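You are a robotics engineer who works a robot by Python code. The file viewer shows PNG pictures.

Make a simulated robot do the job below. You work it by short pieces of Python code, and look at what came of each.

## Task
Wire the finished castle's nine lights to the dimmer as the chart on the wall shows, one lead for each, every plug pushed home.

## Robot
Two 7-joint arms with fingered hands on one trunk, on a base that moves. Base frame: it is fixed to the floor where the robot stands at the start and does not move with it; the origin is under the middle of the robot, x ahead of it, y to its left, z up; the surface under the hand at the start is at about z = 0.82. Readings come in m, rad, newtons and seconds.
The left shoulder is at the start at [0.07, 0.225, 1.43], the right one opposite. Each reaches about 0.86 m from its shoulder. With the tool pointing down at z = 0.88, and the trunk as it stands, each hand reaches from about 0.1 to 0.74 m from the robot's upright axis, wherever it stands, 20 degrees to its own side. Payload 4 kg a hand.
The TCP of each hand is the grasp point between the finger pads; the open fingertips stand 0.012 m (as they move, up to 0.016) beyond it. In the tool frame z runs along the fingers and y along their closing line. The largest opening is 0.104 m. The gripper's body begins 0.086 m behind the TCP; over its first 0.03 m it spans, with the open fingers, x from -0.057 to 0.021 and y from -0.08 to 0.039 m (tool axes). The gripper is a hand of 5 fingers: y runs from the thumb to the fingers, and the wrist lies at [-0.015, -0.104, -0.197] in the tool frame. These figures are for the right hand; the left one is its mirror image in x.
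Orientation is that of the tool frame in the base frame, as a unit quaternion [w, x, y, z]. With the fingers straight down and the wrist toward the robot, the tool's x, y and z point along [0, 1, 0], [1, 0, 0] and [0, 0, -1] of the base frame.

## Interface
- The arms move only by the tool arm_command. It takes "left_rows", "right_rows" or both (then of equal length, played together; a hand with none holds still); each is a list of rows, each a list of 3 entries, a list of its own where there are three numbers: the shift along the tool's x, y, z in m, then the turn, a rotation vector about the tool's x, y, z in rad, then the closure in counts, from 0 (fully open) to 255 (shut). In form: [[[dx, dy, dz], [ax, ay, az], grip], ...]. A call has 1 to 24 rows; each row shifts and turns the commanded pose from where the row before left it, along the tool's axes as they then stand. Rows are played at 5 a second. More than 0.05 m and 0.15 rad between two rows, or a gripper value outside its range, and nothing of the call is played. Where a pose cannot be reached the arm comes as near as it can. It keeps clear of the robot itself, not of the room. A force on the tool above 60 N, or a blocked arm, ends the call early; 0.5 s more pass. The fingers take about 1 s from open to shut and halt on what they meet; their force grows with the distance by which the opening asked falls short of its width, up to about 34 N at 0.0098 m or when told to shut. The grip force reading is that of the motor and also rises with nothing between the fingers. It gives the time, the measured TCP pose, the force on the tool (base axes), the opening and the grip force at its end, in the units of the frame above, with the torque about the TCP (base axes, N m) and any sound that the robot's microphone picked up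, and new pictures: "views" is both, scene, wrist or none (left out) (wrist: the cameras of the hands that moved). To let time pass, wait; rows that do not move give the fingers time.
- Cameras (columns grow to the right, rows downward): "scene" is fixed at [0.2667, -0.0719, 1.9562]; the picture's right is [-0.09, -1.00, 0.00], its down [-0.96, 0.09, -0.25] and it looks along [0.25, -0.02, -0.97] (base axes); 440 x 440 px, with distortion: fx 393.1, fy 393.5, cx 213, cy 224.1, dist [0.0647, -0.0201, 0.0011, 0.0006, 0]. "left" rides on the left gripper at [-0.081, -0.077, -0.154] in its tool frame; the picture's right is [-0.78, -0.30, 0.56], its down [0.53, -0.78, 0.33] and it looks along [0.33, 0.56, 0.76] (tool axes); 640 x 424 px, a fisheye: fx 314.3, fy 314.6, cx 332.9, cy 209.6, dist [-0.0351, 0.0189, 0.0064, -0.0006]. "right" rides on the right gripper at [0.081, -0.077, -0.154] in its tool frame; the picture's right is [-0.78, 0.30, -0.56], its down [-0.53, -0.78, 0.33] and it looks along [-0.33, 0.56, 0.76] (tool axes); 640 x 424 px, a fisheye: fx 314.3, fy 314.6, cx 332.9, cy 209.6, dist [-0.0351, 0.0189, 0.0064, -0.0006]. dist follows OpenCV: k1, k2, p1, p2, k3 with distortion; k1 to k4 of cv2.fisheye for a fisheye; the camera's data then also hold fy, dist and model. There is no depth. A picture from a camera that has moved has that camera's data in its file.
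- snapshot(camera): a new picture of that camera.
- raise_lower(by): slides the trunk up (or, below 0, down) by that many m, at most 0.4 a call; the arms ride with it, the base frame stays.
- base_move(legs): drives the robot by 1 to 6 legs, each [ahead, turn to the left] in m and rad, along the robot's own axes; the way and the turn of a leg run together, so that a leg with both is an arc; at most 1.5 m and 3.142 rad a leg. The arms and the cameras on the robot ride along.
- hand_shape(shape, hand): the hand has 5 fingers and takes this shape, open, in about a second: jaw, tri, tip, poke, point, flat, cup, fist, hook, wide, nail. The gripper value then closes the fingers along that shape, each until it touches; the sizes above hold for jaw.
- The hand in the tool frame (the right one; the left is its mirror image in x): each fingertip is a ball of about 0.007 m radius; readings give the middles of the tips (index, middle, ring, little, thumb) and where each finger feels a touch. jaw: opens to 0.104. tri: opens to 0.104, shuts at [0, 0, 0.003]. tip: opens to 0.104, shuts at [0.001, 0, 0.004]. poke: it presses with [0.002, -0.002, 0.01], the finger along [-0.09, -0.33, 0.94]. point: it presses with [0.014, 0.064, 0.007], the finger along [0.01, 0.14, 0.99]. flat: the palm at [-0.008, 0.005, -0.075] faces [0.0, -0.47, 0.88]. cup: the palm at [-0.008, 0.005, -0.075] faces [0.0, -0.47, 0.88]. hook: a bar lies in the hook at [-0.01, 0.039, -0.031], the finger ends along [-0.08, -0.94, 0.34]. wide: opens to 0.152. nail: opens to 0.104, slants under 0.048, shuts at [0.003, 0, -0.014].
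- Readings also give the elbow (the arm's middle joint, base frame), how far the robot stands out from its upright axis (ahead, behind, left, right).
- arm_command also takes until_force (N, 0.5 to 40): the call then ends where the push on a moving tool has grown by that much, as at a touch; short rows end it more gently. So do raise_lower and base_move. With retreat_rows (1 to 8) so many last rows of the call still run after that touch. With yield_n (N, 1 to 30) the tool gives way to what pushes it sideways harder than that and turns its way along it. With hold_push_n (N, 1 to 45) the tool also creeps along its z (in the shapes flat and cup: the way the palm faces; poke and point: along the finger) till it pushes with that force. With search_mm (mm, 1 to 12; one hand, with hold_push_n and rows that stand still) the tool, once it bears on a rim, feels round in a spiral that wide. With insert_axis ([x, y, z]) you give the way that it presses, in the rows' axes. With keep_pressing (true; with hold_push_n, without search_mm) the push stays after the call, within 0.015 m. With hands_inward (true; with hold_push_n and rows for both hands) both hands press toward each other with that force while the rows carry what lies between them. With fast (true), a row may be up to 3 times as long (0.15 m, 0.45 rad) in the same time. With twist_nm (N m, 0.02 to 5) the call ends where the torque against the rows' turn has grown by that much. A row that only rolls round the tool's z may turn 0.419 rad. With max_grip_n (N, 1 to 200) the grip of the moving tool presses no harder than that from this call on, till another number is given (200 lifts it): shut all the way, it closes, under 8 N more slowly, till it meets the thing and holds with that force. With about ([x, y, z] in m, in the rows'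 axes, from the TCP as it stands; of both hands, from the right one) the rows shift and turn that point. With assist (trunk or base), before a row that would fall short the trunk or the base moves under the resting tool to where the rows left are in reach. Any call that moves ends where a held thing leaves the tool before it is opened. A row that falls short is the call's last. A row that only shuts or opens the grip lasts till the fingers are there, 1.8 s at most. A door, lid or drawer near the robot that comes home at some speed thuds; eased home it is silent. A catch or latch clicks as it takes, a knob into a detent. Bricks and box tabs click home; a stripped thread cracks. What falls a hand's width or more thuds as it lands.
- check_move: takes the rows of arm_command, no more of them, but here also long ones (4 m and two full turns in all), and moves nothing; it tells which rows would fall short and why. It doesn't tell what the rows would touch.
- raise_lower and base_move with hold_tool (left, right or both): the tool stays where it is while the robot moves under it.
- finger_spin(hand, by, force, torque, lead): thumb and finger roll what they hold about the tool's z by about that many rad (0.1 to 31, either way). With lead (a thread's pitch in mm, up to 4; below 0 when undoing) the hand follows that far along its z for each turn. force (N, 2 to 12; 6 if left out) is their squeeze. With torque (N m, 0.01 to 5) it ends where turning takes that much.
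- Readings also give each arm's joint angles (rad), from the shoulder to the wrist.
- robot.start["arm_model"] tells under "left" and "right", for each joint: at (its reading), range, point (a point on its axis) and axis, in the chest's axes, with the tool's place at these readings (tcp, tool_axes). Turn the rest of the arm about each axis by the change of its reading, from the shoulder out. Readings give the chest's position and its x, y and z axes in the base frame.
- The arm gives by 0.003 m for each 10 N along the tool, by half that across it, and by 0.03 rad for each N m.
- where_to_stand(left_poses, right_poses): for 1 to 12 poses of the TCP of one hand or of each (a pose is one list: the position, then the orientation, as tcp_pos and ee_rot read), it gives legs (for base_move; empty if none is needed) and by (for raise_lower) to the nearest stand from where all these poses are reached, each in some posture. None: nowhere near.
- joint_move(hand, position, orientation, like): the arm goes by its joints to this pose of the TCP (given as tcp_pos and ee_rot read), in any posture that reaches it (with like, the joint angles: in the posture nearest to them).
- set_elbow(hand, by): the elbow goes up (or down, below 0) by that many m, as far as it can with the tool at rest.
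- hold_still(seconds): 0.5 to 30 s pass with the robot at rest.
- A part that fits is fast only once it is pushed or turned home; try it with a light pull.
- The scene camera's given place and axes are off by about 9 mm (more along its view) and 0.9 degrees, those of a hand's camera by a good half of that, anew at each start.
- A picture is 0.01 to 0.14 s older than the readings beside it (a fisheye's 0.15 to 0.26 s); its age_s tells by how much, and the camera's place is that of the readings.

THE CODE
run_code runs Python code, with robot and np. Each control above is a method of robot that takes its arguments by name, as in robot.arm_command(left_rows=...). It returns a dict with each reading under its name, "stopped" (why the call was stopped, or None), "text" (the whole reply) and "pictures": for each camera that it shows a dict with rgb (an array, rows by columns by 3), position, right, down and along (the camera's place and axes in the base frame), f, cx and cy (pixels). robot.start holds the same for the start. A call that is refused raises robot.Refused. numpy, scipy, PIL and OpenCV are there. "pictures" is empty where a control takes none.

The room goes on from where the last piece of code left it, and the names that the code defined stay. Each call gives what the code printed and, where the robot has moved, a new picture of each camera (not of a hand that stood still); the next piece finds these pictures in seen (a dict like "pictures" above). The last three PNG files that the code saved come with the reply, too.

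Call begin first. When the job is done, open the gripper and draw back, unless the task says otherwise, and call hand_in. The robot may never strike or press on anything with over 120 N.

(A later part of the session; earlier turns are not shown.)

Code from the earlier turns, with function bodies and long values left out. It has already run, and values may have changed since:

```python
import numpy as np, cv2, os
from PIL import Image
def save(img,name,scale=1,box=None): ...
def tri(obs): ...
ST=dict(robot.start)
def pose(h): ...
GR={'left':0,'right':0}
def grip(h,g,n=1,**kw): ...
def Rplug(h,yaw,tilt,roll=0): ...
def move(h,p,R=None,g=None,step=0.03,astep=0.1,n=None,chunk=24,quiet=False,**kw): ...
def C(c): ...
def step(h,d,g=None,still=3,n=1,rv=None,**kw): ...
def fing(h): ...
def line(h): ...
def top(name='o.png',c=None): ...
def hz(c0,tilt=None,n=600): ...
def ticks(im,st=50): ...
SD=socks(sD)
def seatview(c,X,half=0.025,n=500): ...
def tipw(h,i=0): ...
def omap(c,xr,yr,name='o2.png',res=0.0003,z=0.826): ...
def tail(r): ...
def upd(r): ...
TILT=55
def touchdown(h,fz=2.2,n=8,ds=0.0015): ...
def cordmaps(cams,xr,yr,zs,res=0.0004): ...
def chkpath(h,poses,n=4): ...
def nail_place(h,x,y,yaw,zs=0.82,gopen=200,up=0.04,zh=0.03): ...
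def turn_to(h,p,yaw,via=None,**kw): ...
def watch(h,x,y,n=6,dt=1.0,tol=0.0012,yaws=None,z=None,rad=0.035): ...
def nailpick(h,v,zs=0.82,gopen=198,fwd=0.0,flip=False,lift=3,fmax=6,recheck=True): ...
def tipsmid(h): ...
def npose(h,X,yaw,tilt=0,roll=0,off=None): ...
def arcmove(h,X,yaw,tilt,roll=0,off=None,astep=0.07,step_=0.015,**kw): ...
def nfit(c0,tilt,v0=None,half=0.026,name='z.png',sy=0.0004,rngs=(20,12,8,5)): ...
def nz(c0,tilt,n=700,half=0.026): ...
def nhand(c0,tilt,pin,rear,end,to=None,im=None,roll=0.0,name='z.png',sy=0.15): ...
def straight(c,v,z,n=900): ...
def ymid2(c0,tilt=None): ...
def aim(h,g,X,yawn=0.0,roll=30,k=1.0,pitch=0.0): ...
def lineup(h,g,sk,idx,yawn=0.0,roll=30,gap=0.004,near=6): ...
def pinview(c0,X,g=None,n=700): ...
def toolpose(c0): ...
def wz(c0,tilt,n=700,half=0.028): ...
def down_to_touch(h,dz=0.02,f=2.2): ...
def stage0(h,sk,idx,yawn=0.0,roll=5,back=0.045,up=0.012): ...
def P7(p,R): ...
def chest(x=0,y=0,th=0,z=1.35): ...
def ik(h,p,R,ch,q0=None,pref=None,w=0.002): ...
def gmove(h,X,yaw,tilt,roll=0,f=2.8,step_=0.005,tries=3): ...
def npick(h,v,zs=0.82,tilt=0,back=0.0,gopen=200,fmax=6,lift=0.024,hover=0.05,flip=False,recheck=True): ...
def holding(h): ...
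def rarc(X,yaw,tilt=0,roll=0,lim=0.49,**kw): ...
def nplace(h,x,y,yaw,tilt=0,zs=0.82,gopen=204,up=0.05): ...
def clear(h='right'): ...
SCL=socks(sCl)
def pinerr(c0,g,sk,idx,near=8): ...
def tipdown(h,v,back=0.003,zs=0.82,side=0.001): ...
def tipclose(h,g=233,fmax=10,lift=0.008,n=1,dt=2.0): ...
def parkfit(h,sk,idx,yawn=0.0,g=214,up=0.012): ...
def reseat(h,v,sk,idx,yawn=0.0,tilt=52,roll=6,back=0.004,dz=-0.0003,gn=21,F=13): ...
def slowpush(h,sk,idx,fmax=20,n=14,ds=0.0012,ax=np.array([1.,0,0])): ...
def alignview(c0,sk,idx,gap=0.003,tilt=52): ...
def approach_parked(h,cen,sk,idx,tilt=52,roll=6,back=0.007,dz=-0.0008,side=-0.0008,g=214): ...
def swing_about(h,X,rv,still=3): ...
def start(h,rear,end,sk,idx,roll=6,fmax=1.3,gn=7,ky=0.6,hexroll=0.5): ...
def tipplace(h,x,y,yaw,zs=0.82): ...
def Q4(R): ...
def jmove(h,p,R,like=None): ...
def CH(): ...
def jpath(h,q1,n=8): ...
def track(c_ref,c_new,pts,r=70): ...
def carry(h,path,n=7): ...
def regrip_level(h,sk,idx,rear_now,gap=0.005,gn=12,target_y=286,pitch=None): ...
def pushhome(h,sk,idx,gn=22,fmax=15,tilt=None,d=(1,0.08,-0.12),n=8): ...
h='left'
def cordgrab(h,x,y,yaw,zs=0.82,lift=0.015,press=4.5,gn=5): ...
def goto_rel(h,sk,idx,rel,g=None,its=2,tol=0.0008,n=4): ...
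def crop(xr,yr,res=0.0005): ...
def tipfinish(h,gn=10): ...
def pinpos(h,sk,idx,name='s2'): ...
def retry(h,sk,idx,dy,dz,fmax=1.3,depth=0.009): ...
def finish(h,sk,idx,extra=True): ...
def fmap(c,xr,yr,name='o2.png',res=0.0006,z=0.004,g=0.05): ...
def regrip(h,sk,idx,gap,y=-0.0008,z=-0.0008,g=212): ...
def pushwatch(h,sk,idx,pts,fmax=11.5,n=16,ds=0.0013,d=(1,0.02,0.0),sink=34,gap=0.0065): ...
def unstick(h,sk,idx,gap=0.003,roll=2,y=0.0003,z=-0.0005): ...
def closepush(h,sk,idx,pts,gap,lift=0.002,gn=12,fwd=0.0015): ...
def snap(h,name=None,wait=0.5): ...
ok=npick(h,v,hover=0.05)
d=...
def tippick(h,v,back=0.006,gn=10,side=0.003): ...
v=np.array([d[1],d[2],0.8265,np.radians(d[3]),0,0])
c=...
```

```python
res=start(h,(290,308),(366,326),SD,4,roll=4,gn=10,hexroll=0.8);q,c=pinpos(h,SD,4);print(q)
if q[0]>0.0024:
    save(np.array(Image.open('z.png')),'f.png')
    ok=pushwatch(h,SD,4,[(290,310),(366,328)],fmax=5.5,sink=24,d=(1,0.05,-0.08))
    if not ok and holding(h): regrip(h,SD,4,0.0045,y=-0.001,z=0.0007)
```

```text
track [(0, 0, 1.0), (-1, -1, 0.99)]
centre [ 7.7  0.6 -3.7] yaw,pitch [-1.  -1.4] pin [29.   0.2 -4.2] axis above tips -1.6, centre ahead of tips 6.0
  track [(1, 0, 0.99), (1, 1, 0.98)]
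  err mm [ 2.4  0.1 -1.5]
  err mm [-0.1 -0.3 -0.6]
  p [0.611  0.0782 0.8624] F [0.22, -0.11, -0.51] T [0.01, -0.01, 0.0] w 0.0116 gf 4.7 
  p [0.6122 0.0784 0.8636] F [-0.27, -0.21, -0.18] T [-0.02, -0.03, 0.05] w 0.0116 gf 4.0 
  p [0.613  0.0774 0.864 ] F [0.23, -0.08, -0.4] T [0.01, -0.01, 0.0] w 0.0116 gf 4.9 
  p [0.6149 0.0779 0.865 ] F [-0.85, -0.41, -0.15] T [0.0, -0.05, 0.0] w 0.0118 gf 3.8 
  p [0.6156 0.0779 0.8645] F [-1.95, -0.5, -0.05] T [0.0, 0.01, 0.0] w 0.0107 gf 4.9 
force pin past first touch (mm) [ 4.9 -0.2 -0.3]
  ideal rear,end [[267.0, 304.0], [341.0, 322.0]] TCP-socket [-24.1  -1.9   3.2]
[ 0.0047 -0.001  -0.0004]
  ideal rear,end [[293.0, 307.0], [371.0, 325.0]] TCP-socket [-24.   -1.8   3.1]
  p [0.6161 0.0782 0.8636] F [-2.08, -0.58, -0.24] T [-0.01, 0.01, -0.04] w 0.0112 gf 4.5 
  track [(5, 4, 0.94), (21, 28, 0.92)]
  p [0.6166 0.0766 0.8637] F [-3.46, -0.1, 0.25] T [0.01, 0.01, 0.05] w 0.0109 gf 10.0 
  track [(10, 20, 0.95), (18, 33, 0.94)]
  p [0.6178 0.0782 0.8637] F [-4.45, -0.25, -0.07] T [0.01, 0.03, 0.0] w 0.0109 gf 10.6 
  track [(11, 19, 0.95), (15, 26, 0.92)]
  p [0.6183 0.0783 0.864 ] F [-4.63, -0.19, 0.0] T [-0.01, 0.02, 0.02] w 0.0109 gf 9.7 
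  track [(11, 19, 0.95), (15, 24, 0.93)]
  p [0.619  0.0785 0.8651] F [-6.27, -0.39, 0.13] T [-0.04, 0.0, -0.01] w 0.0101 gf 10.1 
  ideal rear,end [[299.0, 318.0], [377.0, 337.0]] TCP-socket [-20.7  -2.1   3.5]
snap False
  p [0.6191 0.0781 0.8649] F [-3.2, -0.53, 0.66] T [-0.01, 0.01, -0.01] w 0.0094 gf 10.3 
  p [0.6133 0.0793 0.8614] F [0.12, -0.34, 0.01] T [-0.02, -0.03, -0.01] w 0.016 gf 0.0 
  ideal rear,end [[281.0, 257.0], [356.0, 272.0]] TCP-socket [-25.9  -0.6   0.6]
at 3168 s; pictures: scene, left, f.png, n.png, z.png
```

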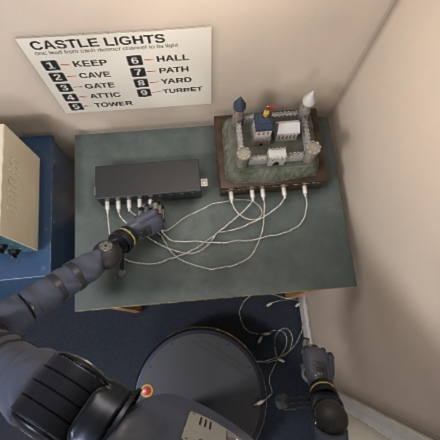

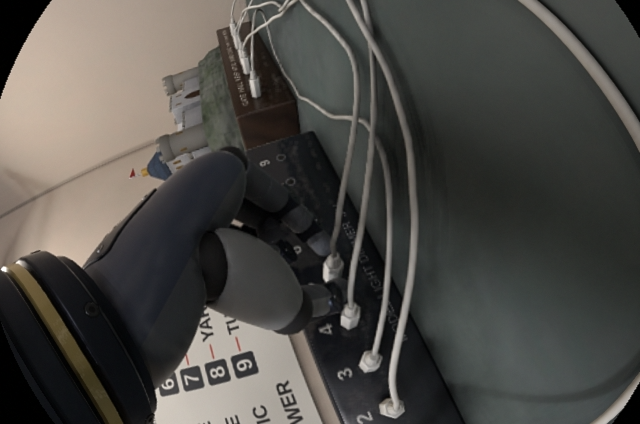

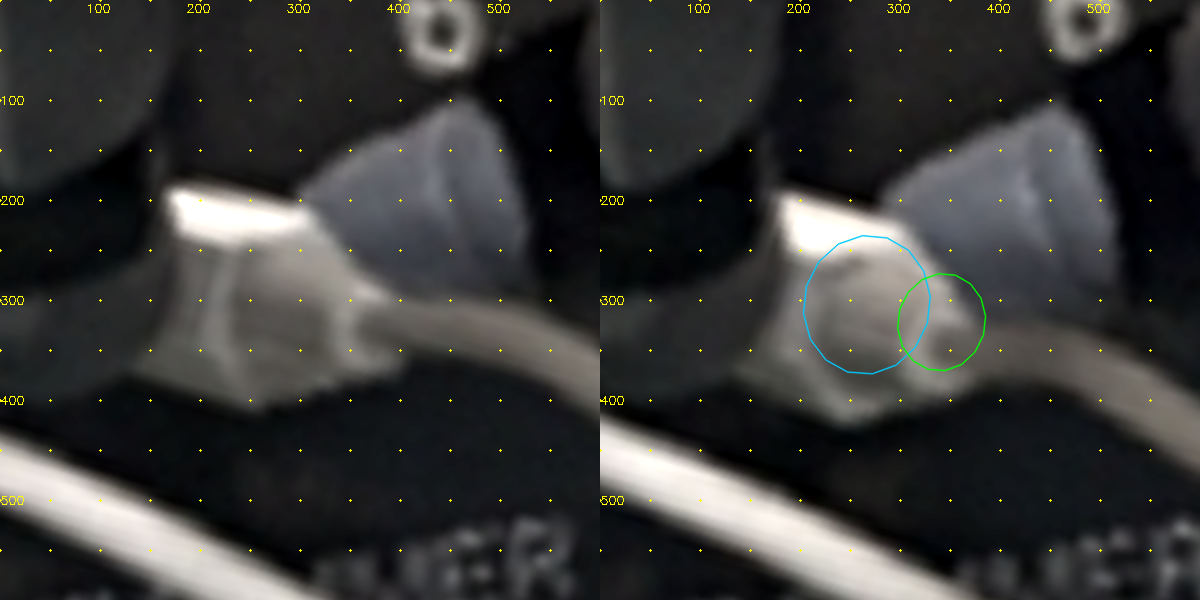

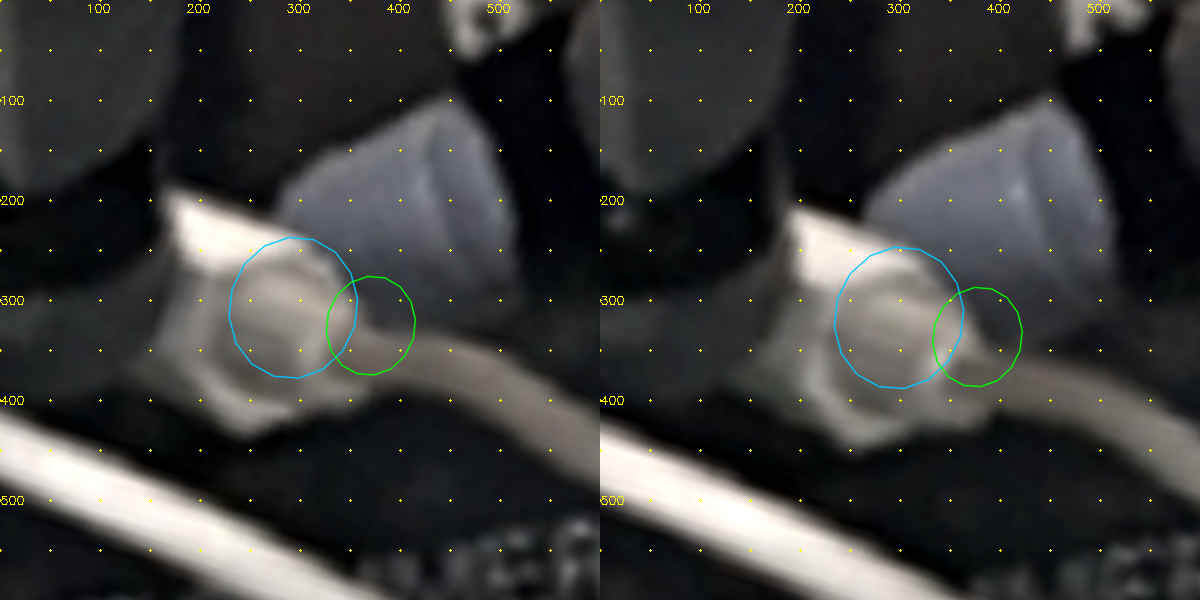

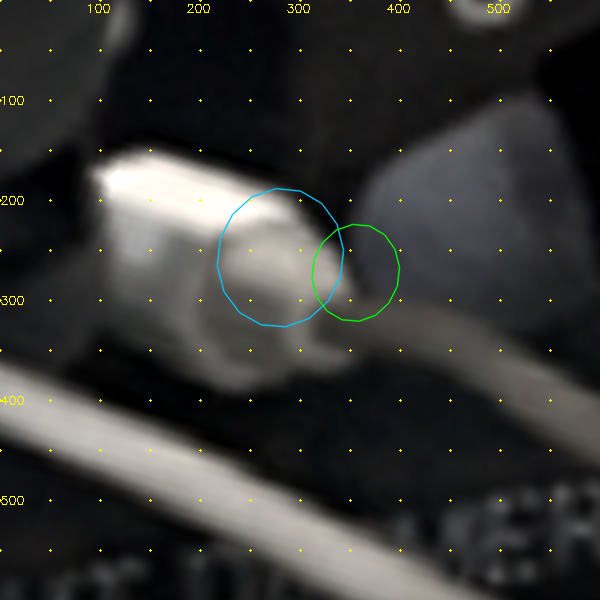

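```python
step(h,[0,0.0003,-0.0007],still=2)
ok=closepush(h,SD,4,[(285,285),(355,305)],0.0045,fwd=0.002)
```

```text
p [0.616  0.0797 0.8617] F [-0.1, -0.53, 0.56] T [-0.02, 0.02, 0.02] w 0.011 gf 5.2 
  p [0.6161 0.0799 0.8617] F [-1.14, -0.33, 0.29] T [0.02, -0.01, 0.01] w 0.0115 gf 5.1 
  w 0.0115 gf 5.1 idx [-0.0015, 0.0108, 0.0027] th [-0.0003, -0.0124, 0.0035] touch [[-0.0017, 0.0056, 0.0037], None, None, None, [-0.0007, -0.0063, 0.0031]] F [-1.14, -0.33, 0.29]
  p [0.6156 0.0789 0.8641] F [0.0, -0.02, -0.41] T [-0.02, 0.01, -0.01] w 0.012 gf 5.7 
  ideal rear,end [[299.0, 283.0], [376.0, 299.0]] TCP-socket [-24.   -0.4   2. ]
  p [0.6161 0.0787 0.8641] F [-1.3, 0.38, -0.32] T [0.03, -0.02, -0.01] w 0.0124 gf 5.5 
  track [(5, 2, 0.99), (4, 3, 0.98)]
  p [0.6178 0.0788 0.8628] F [-3.23, 0.3, 0.09] T [-0.03, 0.02, -0.01] w 0.0107 gf 12.4 
  track [(10, 15, 0.96), (9, 19, 0.86)]
  p [0.6178 0.0785 0.8629] F [-5.73, -0.52, -0.13] T [0.01, 0.02, -0.02] w 0.01 gf 12.2 
  track [(7, 15, 0.96), (6, 16, 0.9)]
  p [0.6185 0.0787 0.864 ] F [-6.66, -0.28, 0.19] T [0.0, 0.03, -0.02] w 0.0105 gf 11.7 
  track [(12, 16, 0.96), (18, 24, 0.86)]
  p [0.6181 0.078  0.8622] F [-7.84, -0.93, 0.05] T [0.01, 0.04, -0.01] w 0.0106 gf 12.4 
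  track [(13, 14, 0.95), (-35, -36, 0.83)]
  p [0.6184 0.0782 0.8625] F [-8.22, -0.74, -0.04] T [0.0, 0.07, -0.02] w 0.0106 gf 12.2 
  track [(10, 12, 0.96), (11, 13, 0.91)]
!! heard: snap
  p [0.621  0.0779 0.8641] F [-7.42, -0.73, 0.18] T [0.0, 0.06, -0.05] w 0.0106 gf 12.1 
  ideal rear,end [[285.0, 301.0], [362.0, 319.0]] TCP-socket [-17.7  -2.2   2.7]
snap True
  p [0.6222 0.0782 0.8649] F [-7.5, -1.04, -0.04] T [0.04, 0.02, -0.01] w 0.0106 gf 11.7 
  p [0.6206 0.079  0.8642] F [0.33, -1.12, 0.58] T [-0.02, 0.0, -0.04] w 0.0103 gf 5.8 
  p [0.6202 0.0792 0.8643] F [2.82, -1.34, 0.51] T [0.05, -0.02, -0.04] w 0.0095 gf 12.4 
  p [0.6209 0.079  0.864 ] F [-0.05, -0.36, 0.12] T [-0.03, 0.02, -0.01] w 0.0182 gf 0.0 
left t=3198.6 p [0.6157 0.0794 0.895 ] F [0.9 0.5 0.6] w 0.0179 gf 0.1 elb [0.2986 0.3933 1.1703] out [0.482, 0.27, 0.57, 0.421] stop None
pull 2.82
at 3201 s; pictures: scene, left, n.png, z.png
```

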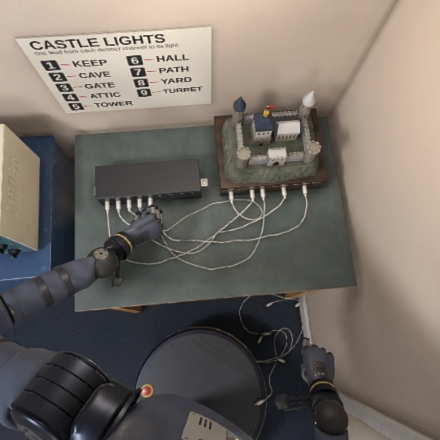

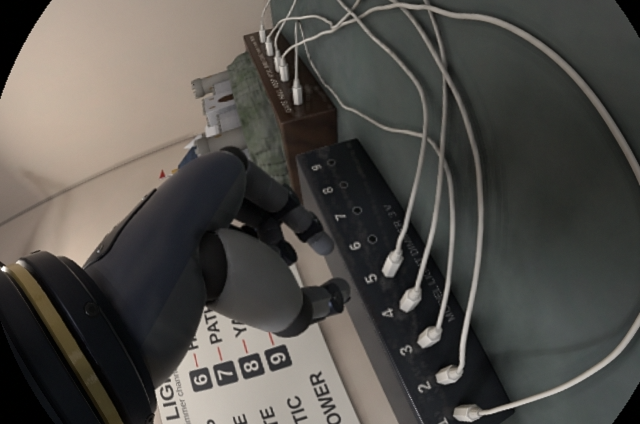

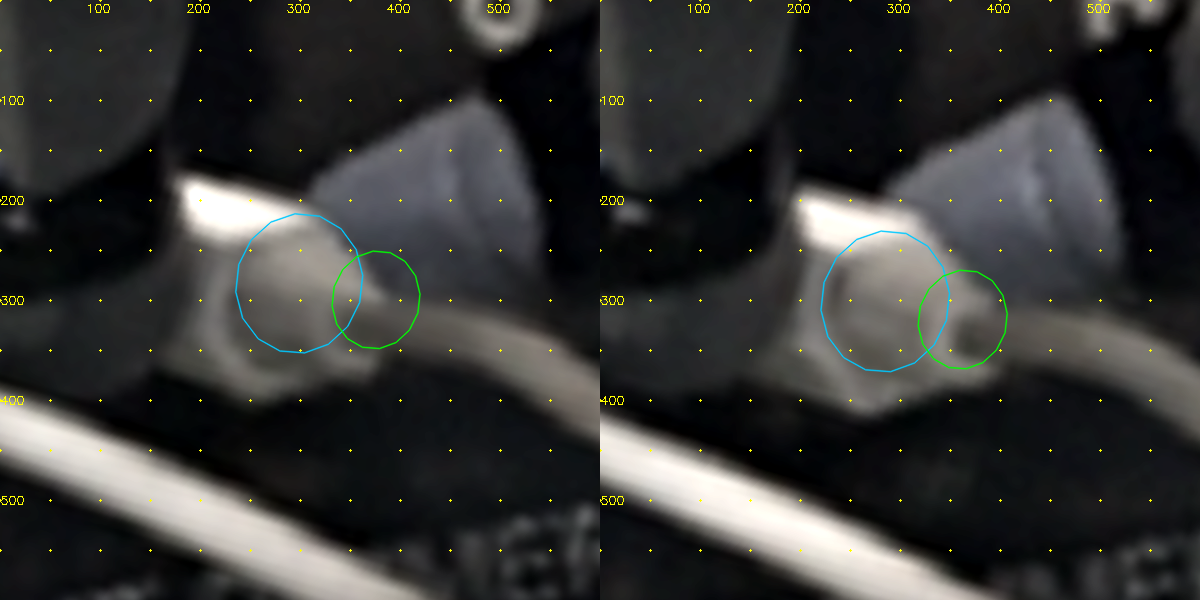

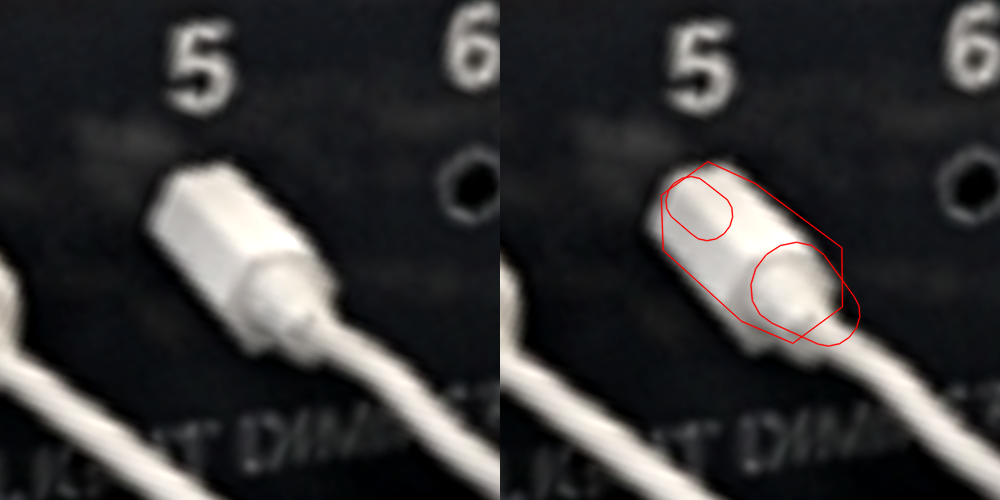

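```python
def leftpark():
    h='left'
    p,R=pose(h);move(h,[min(p[0],0.5),p[1],0.96],Rplug(h,10,25,0),step=0.035,astep=0.13,quiet=True)
    dz=1.432-ST['chest position'][2]
    if dz>0.01: upd(robot.raise_lower(by=float(dz)))
    path=[([0.42,0.0,0.96],Rplug(h,50,5,0)),([0.33,0.15,0.91],Rplug(h,80,0,0)),([0.21,0.32,0.90],Rplug(h,105,0,0))]
    t=chkpath(h,path,n=6)
    if not t.startswith('every'): print(t[:300]);return False
    for p,R in path: move(h,p,R,step=0.04,astep=0.14,quiet=True)
    clear(h);return True
if leftpark():
    r='right';GR[r]=200
    for p in ([0.2,-0.34,0.80],[0.235,-0.35,0.71]):
        move(r,p,Rplug(r,-90,0,0),step=0.03,quiet=True);clear(r)
    upd(robot.raise_lower(by=-0.4));clear(r);clear('left')
    cr=snap(r,'R1');fmap(cr,(0.0,0.46),(-0.54,-0.16),'o.png',res=0.0005)
```

```text
left hand would fall short: row 16, 17, 18 (row 16: the arm would meet the robot's body; short by 0.029 m and 0.052 rad; another posture of the arm reaches the last pose; with assist the robot looks for a place from which the rows are in reach)
left fingertips at the last pose, as now bent (base fra
at 3207 s; pictures: scene, right, left
```

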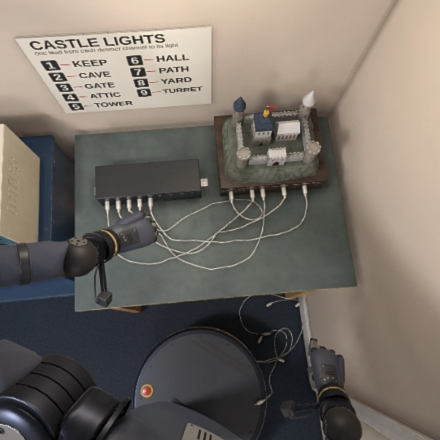

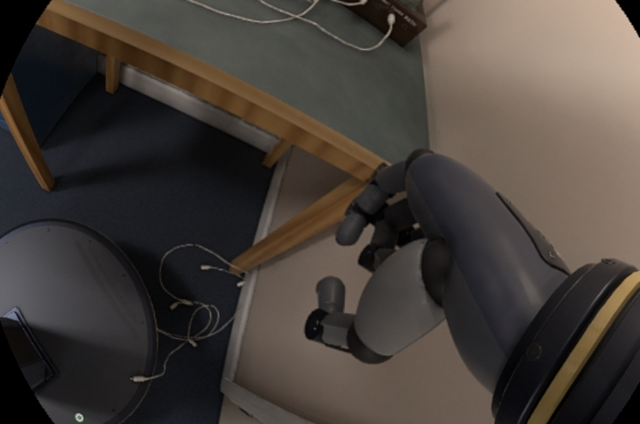

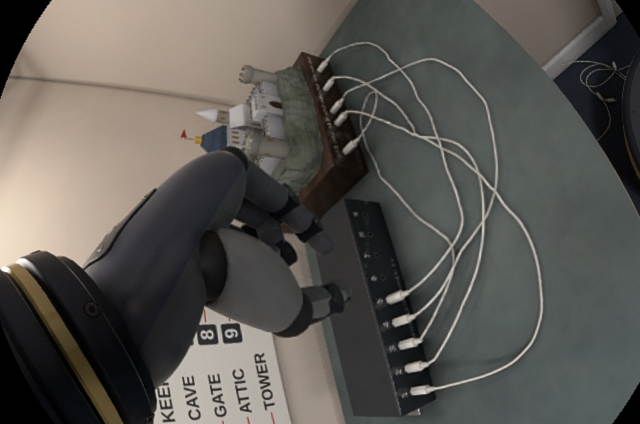

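```python
h='left'
def safego(h,path,step=0.04,astep=0.14,n=6,verbose=True):
    for p,R in path:
        t=chkpath(h,[(p,R)],n=n)
        if not t.startswith('every'): print(np.round(p,3),t[:260]);return False
        move(h,p,R,step=step,astep=astep,quiet=True)
        if verbose: clear(h)
        if ST['stopped'] or ST['short']: return False
    return True
ok=safego(h,[([0.42,0.02,0.95],Rplug(h,50,5,0)),([0.33,0.15,0.90],Rplug(h,80,0,0)),([0.27,0.24,0.88],Rplug(h,95,0,0)),([0.21,0.32,0.88],Rplug(h,108,0,0))]);print(ok)
```

```text
left elbow [0.2379, 0.3732, 1.1975] wrist [0.34  0.087 1.147] cam [ 0.302 -0.001  1.096] tcp [0.421 0.021 0.949]
   left elbow [0.0531, 0.3861, 1.2505] wrist [0.231 0.184 1.096] cam [0.241 0.085 1.053] tcp [0.331 0.151 0.899]
   left elbow [-0.0611, 0.3015, 1.284] wrist [0.163 0.242 1.077] cam [0.199 0.149 1.033] tcp [0.268 0.237 0.88 ]
[0.21 0.32 0.88] left hand would fall short: row 3, 4, 5, 6 (row 3: the arm would meet the robot's body; short by 0.015 m and 0.035 rad; another posture of the arm reaches the last pose; with assist the robot looks for a place from which the rows are in reach)
left fingertips 
False
at 3217 s; pictures: scene, left
```

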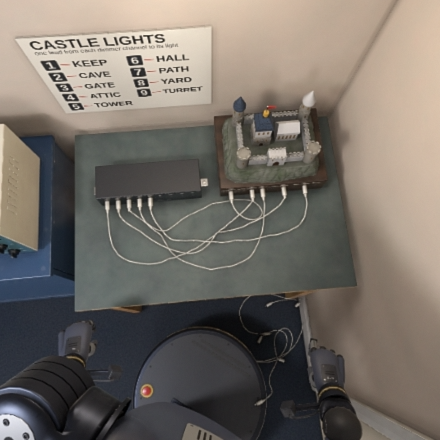

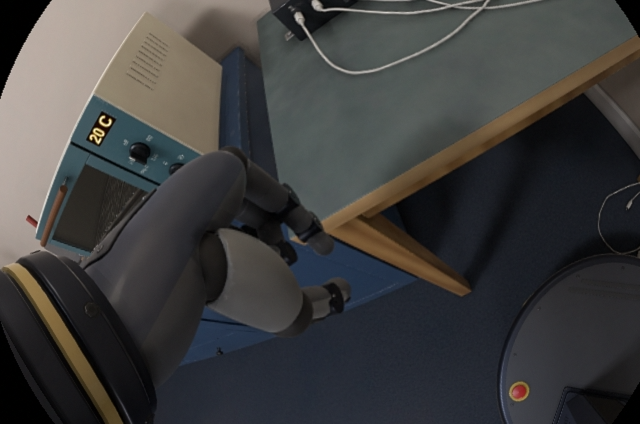

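```python
ok=safego(h,[([0.235,0.30,0.85],Rplug(h,90,0,0)),([0.215,0.34,0.85],Rplug(h,90,0,0))]);print(ok)
if ok:
    r='right';GR[r]=200
    safego(r,[([0.2,-0.34,0.80],Rplug(r,-90,0,0)),([0.235,-0.35,0.71],Rplug(r,-90,0,0))],step=0.03)
    upd(robot.raise_lower(by=-0.4));clear(r);clear('left')
    cr=snap(r,'R1');fmap(cr,(0.0,0.46),(-0.54,-0.16),'o.png',res=0.0005)
```

```text
left elbow [-0.0703, 0.2943, 1.285] wrist [0.131 0.316 1.05 ] cam [0.159 0.22  1.008] tcp [0.235 0.3   0.853]
   left elbow [-0.0743, 0.2843, 1.2854] wrist [0.111 0.356 1.045] cam [0.138 0.259 1.002] tcp [0.216 0.34  0.849]
True
   right elbow [-0.1821, -0.3175, 1.1339] wrist [ 0.096 -0.355  0.997] cam [ 0.123 -0.259  0.953] tcp [ 0.2   -0.341  0.8  ]
   right elbow [-0.0912, -0.3353, 1.12] wrist [ 0.132 -0.365  0.907] cam [ 0.159 -0.269  0.864] tcp [ 0.236 -0.349  0.71 ]
   right elbow [-0.0907, -0.3321, 0.7224] wrist [ 0.132 -0.364  0.507] cam [ 0.159 -0.268  0.465] tcp [ 0.236 -0.349  0.31 ]
   left elbow [-0.0749, 0.2859, 0.8861] wrist [0.111 0.356 0.647] cam [0.137 0.259 0.604] tcp [0.216 0.34  0.45 ]
at 3232 s; pictures: scene, right, left, o.png
```

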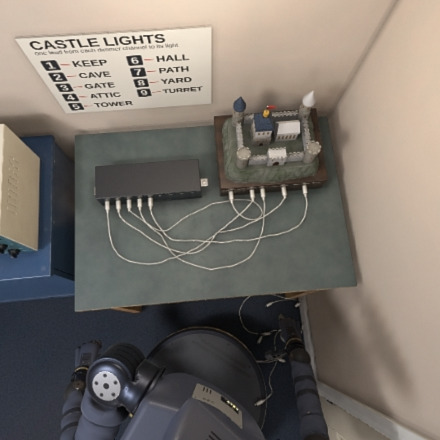

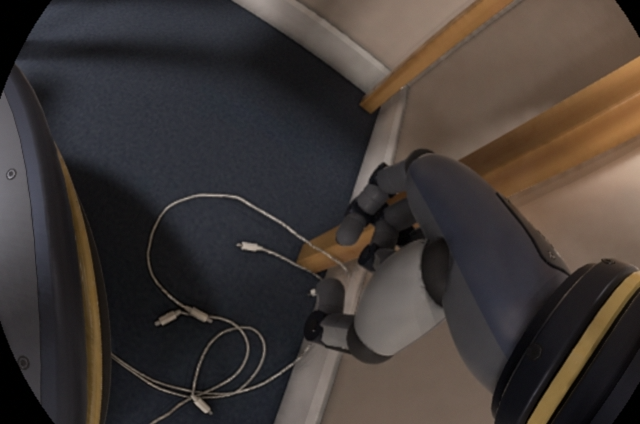

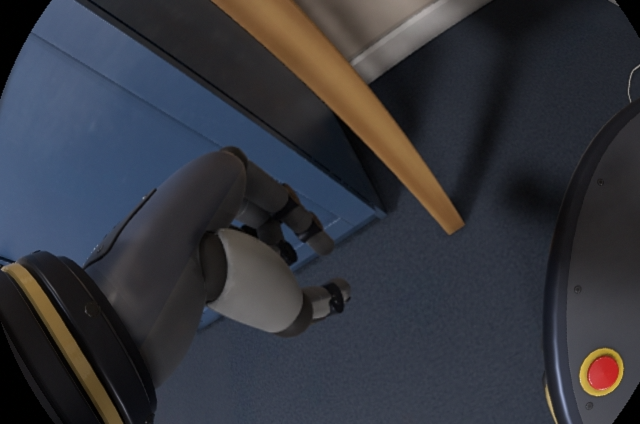

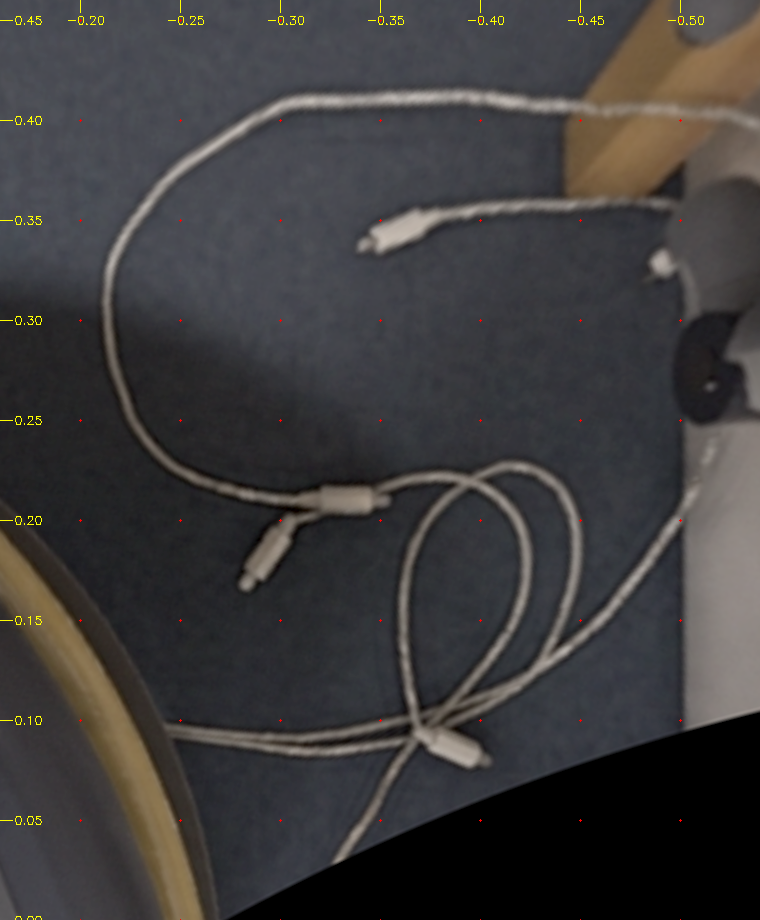

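```python
r='right'
safego(r,[([0.27,-0.32,0.36],Rplug(r,-75,0,0)),([0.375,-0.265,0.40],Rplug(r,-58,0,0))],step=0.025)
upd(robot.raise_lower(by=-0.12,hold_tool='left'));clear(r)
upd(robot.raise_lower(by=-0.2));clear(r);clear('left');print(ST['chest position'])
cr=snap(r,'R1');fmap(cr,(0.3,0.46),(-0.36,-0.18),'o.png',res=0.0003,z=0.002,g=0.02)
```

```text
right elbow [-0.0804, -0.3683, 0.7359] wrist [ 0.174 -0.361  0.556] cam [ 0.174 -0.262  0.513] tcp [ 0.27  -0.32   0.359]
   right elbow [0.0224, -0.3605, 0.7477] wrist [ 0.295 -0.334  0.601] cam [ 0.267 -0.238  0.558] tcp [ 0.375 -0.265  0.404]
!! left hand out of reach, approached as far as the arm can: row 1
   right elbow [0.0239, -0.3614, 0.7302] wrist [ 0.294 -0.332  0.581] cam [ 0.267 -0.236  0.539] tcp [ 0.375 -0.264  0.385]
   right elbow [0.0223, -0.3589, 0.5288] wrist [ 0.294 -0.332  0.382] cam [ 0.266 -0.236  0.339] tcp [ 0.374 -0.264  0.185]
   left elbow [-0.0888, 0.265, 0.6708] wrist [0.111 0.355 0.447] cam [0.137 0.259 0.404] tcp [0.216 0.339 0.25 ]
[-0.0015, 0.0005, 0.814]
at 3244 s; pictures: scene, right, left, o.png
```

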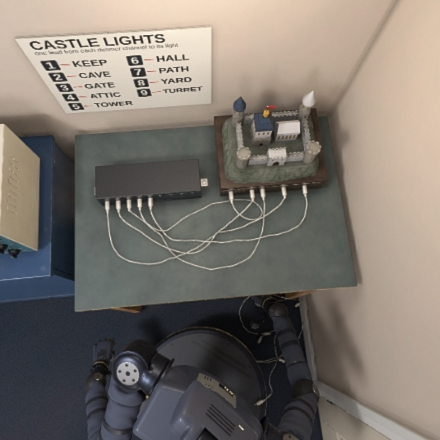

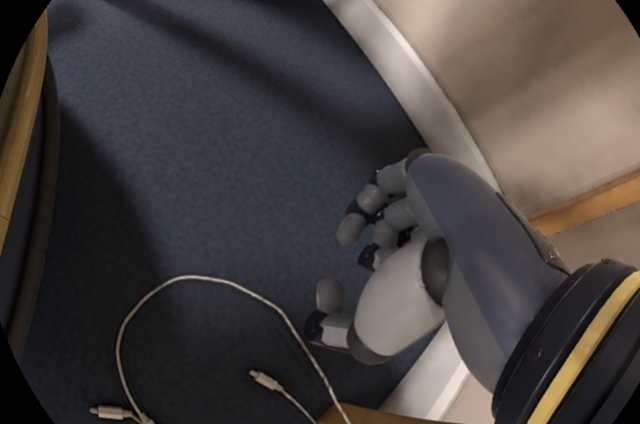

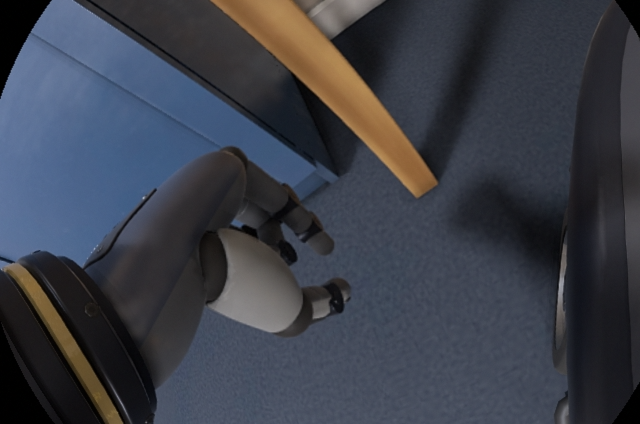

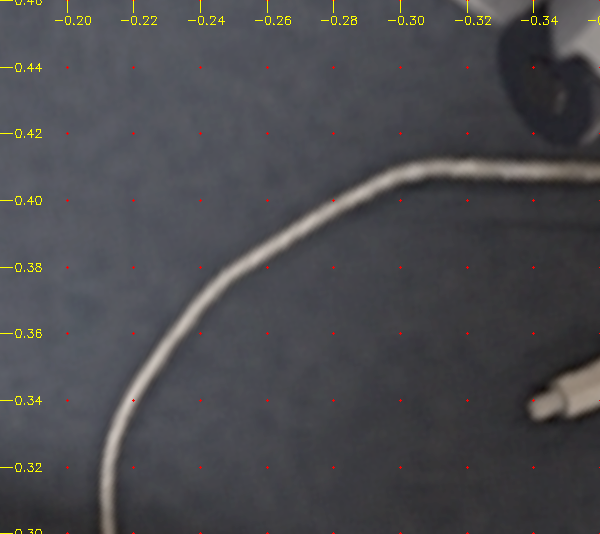

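```python
upd(robot.raise_lower(by=-0.10));upd(robot.raise_lower(by=-0.065,hold_tool='right'));clear(r);clear('left')
print(chkpath(r,[npose(r,[0.392,-0.27,0.0],-60)],n=6)[:200])
def cordgrab(h,x,y,yaw,zs=0.82,lift=0.015,press=3.5,gn=5,tilt=0):
    GR[h]=216;arcmove(h,[x,y,zs+0.025],yaw,tilt,astep=0.12)
    gmove(h,[x,y,zs+0.001],yaw,tilt,f=2.5,step_=0.003)
    upd(robot.arm_command(**{h+'_rows':[[[0,0,0],[0,0,0],216]]*4},hold_push_n=press))
    c0=snap(h,wait=0);print(tipw(h,0),tipw(h,4));GR[h]=255
    upd(robot.arm_command(**{h+'_rows':[[[0,0,0],[0,0,0],255]]*4},max_grip_n=gn,hold_push_n=press));fing(h);c1=snap(h,wait=0)
    step(h,[0,0,lift],n=3,still=3);c2=snap(h,wait=0);fing(h)
    save(np.hstack([k['rgb'][170:380,220:430] for k in (c0,c1,c2)]),'n.png',2)
cordgrab(r,0.392,-0.27,-60,zs=0.0,lift=0.03);clear(r)
```

```text
right elbow [0.0024, -0.3851, 0.3714] wrist [ 0.294 -0.334  0.281] cam [ 0.267 -0.238  0.239] tcp [ 0.375 -0.266  0.085]
   left elbow [-0.0873, 0.2656, 0.5028] wrist [0.111 0.356 0.28 ] cam [0.137 0.26  0.237] tcp [0.216 0.34  0.084]
every row is in reach
right fingertips at the last pose, as now bent (base frame): [[0.409, -0.261, -0.001], [0.396, -0.281, 0.032], [0.401, -0.296, 0.04], [0.406, -0.307, 0.047], [0.377, -0.278, 0.0]
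  p [ 0.3943 -0.2713 -0.007 ] F [-0.54, -0.31, 1.1] T [0.01, 0.01, 0.01] w 0.0161 gf 0.0 
  touch [[0.0064, 0.0103, -0.0066], None, None, None, None]
[ 0.4056 -0.2619  0.0067] [ 0.379  -0.2769  0.0069]
  w 0.0 gf 5.2 idx [0.0036, 0.0051, -0.013] th [0.0022, -0.0075, -0.0147] touch [[0.0066, 0.0077, -0.0056], None, None, None, None] F [0.76, 0.95, 3.91]
  w 0.0 gf 5.3 idx [0.0036, 0.0051, -0.013] th [0.0022, -0.0075, -0.0147] touch None F [0.16, 0.48, -0.06]
   right elbow [0.0365, -0.3521, 0.3685] wrist [ 0.31  -0.337  0.219] cam [ 0.286 -0.24   0.176] tcp [ 0.393 -0.272  0.022]
at 3265 s; pictures: scene, right, left, n.png
```

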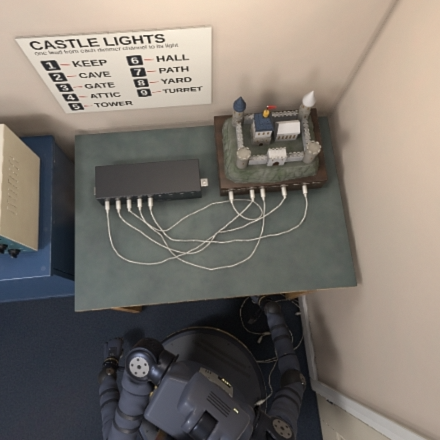

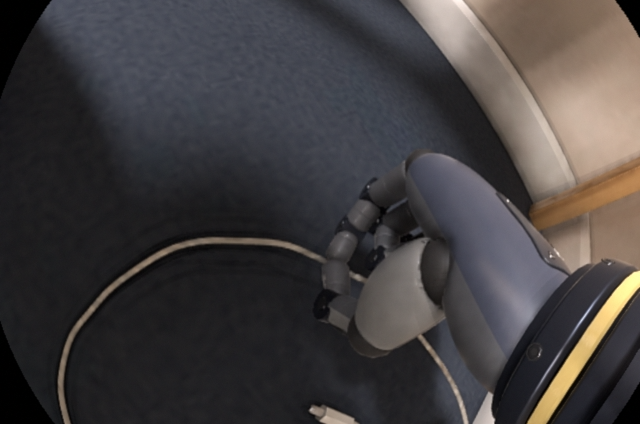

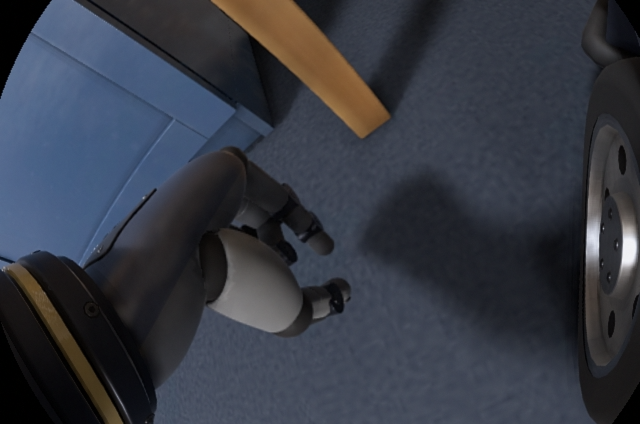

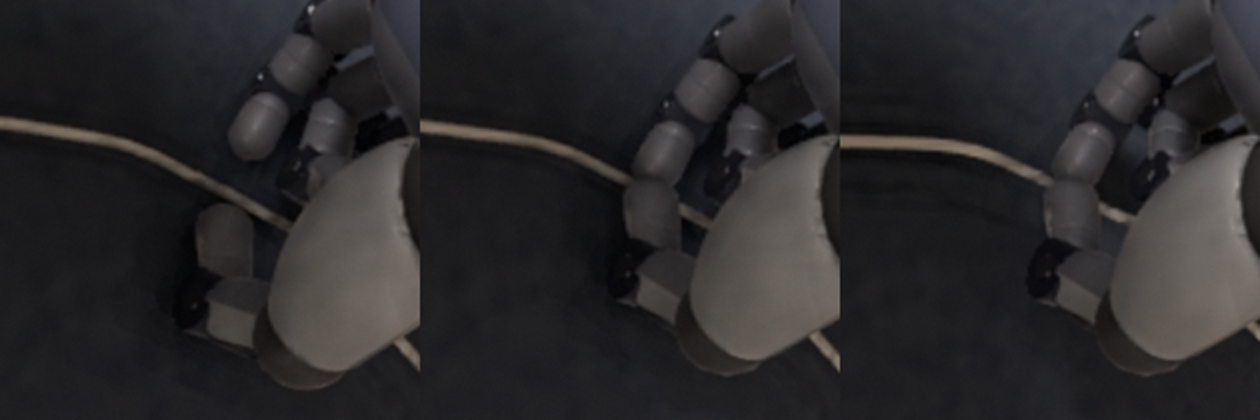

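```python
upd(robot.raise_lower(by=0.15));c1=snap(r,wait=0)
move(r,[0.30,-0.32,0.24],Rplug(r,-70,0,0),step=0.012,quiet=True)
upd(robot.raise_lower(by=0.2));clear(r);c2=snap(r,wait=0.5)
save(np.hstack([c1['rgb'],c2['rgb']]),'n.png')
```

```text
right elbow [-0.0871, -0.4086, 0.7267] wrist [ 0.208 -0.37   0.637] cam [ 0.2   -0.271  0.594] tcp [ 0.301 -0.321  0.44 ]
at 3277 s; pictures: scene, right, left, n.png
```

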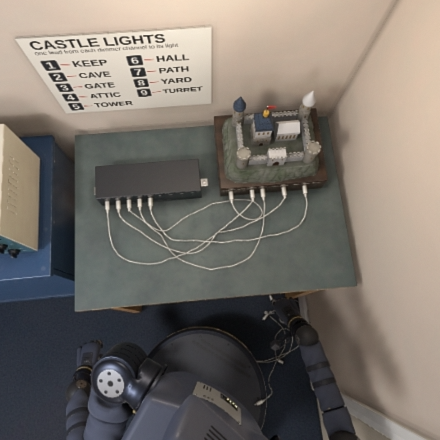

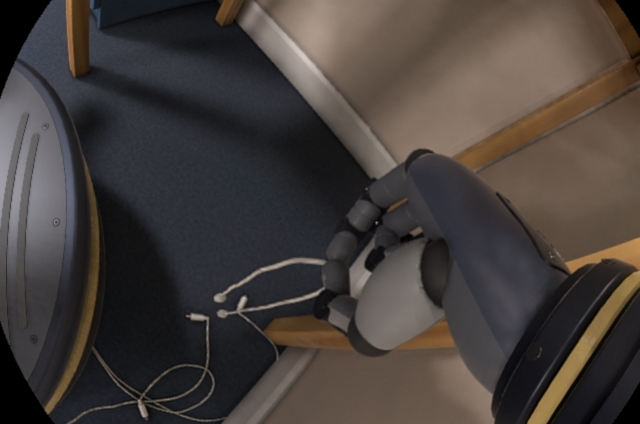

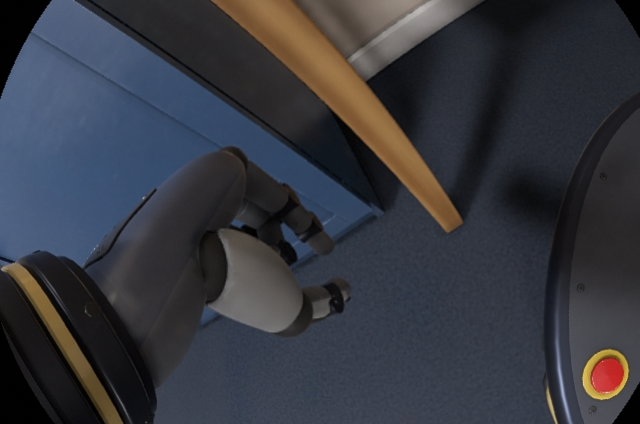

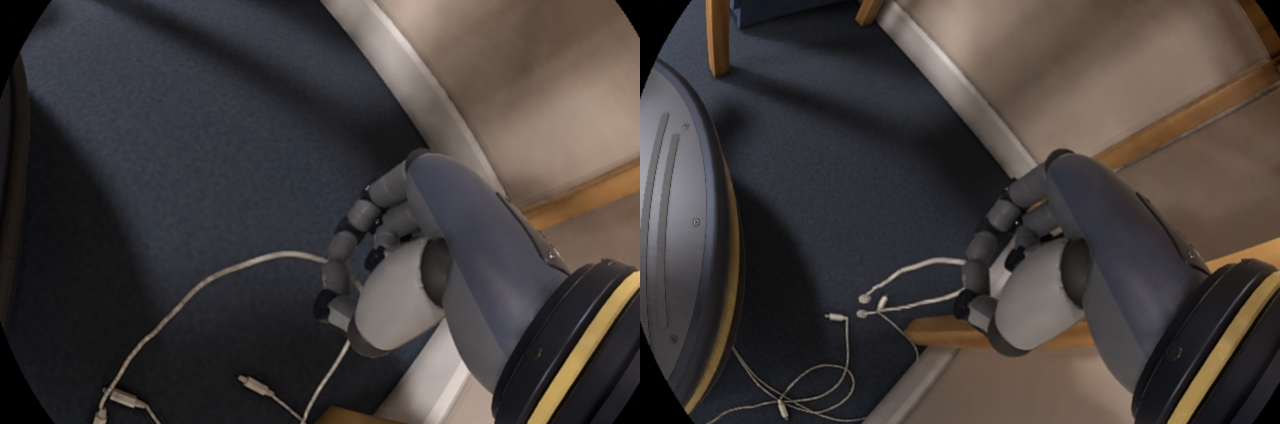

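```python
safego(r,[([0.27,-0.31,0.43],Rplug(r,-85,0,0)),([0.235,-0.29,0.43],Rplug(r,-100,0,0))],step=0.012,astep=0.06)
upd(robot.raise_lower(by=0.22));upd(robot.raise_lower(by=float(1.432-ST['chest position'][2])));clear(r)
ok=rarc([0.27,-0.29,1.05],-110) and rarc([0.30,-0.29,1.20],-110);clear(r)
cr=snap(r,wait=1);cs=snap('scene',wait=0)
```

```text
right elbow [-0.1311, -0.3652, 0.7056] wrist [ 0.168 -0.335  0.627] cam [ 0.186 -0.237  0.584] tcp [ 0.27  -0.311  0.43 ]
   right elbow [-0.1737, -0.2962, 0.6939] wrist [ 0.128 -0.285  0.626] cam [ 0.172 -0.196  0.584] tcp [ 0.234 -0.289  0.43 ]
   right elbow [-0.1729, -0.2984, 1.1249] wrist [ 0.13  -0.284  1.059] cam [ 0.174 -0.195  1.016] tcp [ 0.236 -0.288  0.863]
right t=3294.1 p [ 0.2682 -0.2925  1.0335] F [-0.2  0.2 -0.5] w 0.0 gf 4.9 elb [-0.123  -0.291   1.1096] out [0.437, 0.299, 0.466, 0.377] stop None
right t=3297.7 p [ 0.3004 -0.2936  1.1838] F [ 0.4  0.3 -0.1] w 0.0 gf 5.2 elb [ 0.0133 -0.3573  1.1456] out [0.462, 0.297, 0.466, 0.359] stop None
   right elbow [0.0133, -0.3573, 1.1456] wrist [ 0.196 -0.271  1.38 ] cam [ 0.255 -0.191  1.337] tcp [ 0.3   -0.294  1.184]
at 3300 s; pictures: scene, right, left
```

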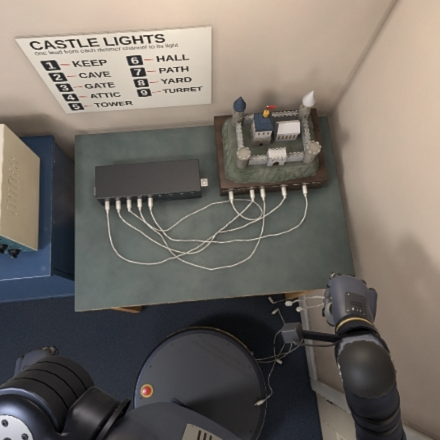

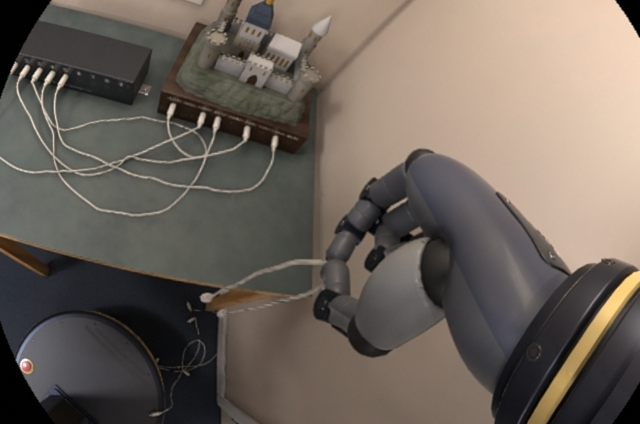

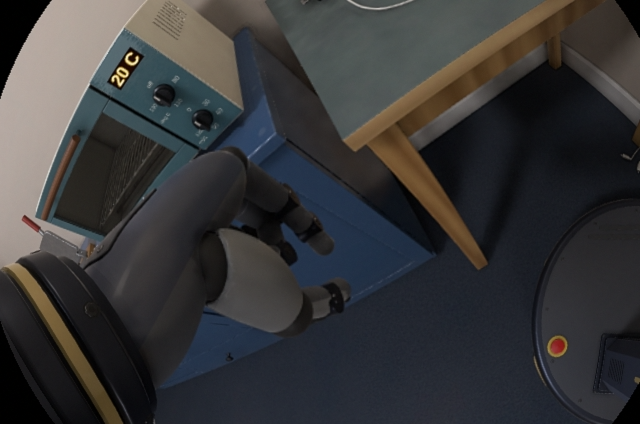

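```python
for a,b in (((206,298),(288,303)),((222,314),(303,308))): print(tri([(C(cr),a),(C(cs),b)]))
top(c=cs)
ok=rarc([0.45,-0.35,1.19],-155);clear(r)
cr=snap(r,wait=1.5);cs=snap('scene',wait=0)
```

```text
(array([ 0.3076, -0.2761,  0.8942]), [array([-1.2, -0.1]), array([ 0.7, -0.1])])
(array([ 0.2954, -0.3346,  0.779 ]), [array([1.6, 0.8]), array([-1.1, -0.3])])
  lowered elbow [0.0966, -0.343, 1.1771]
right t=3307.4 p [ 0.4475 -0.3511  1.1772] F [ 0.4 -0.5 -1.7] w 0.0 gf 5.0 elb [ 0.1372 -0.3434  1.2109] out [0.617, 0.297, 0.466, 0.308] stop None
   right elbow [0.1372, -0.3434, 1.2109] wrist [ 0.39  -0.263  1.374] cam [ 0.488 -0.247  1.331] tcp [ 0.448 -0.351  1.177]
at 3310 s; pictures: scene, right, o.png
```

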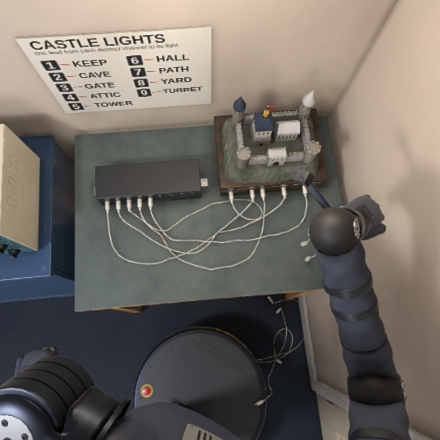

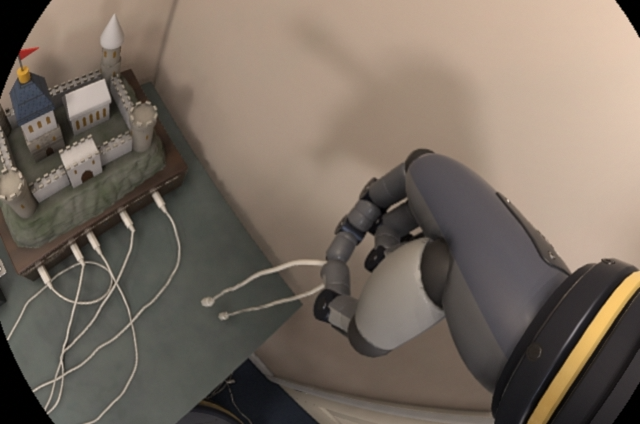

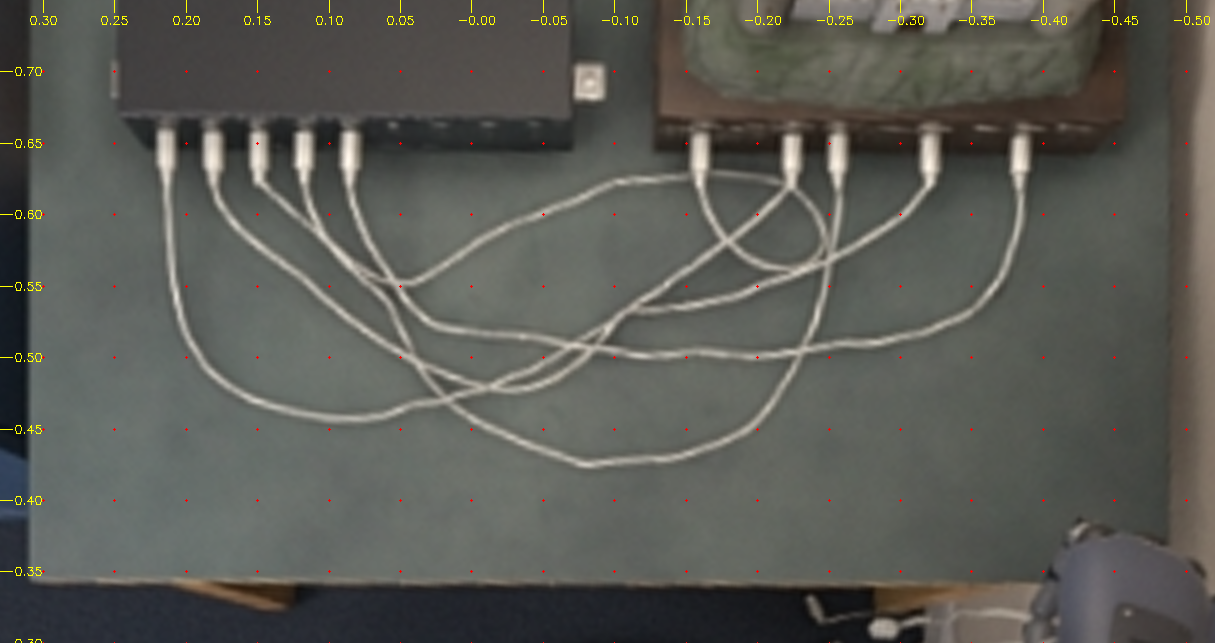

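```python
Xs=[tri([(C(cr),a),(C(cs),b)]) for a,b in (((207,302),(305,243)),((224,316),(308,258)))];print(Xs)
save(cs['rgb'][200:300,270:370],'n.png',6)
```

```text
[(array([ 0.4582, -0.3349,  0.9226]), [array([ 0.7, -0.4]), array([-0.4, -0. ])]), (array([ 0.424 , -0.3502,  0.876 ]), [array([-0.2,  0.1]), array([ 0.2, -0. ])])]
at 3310 s; pictures: n.png
```

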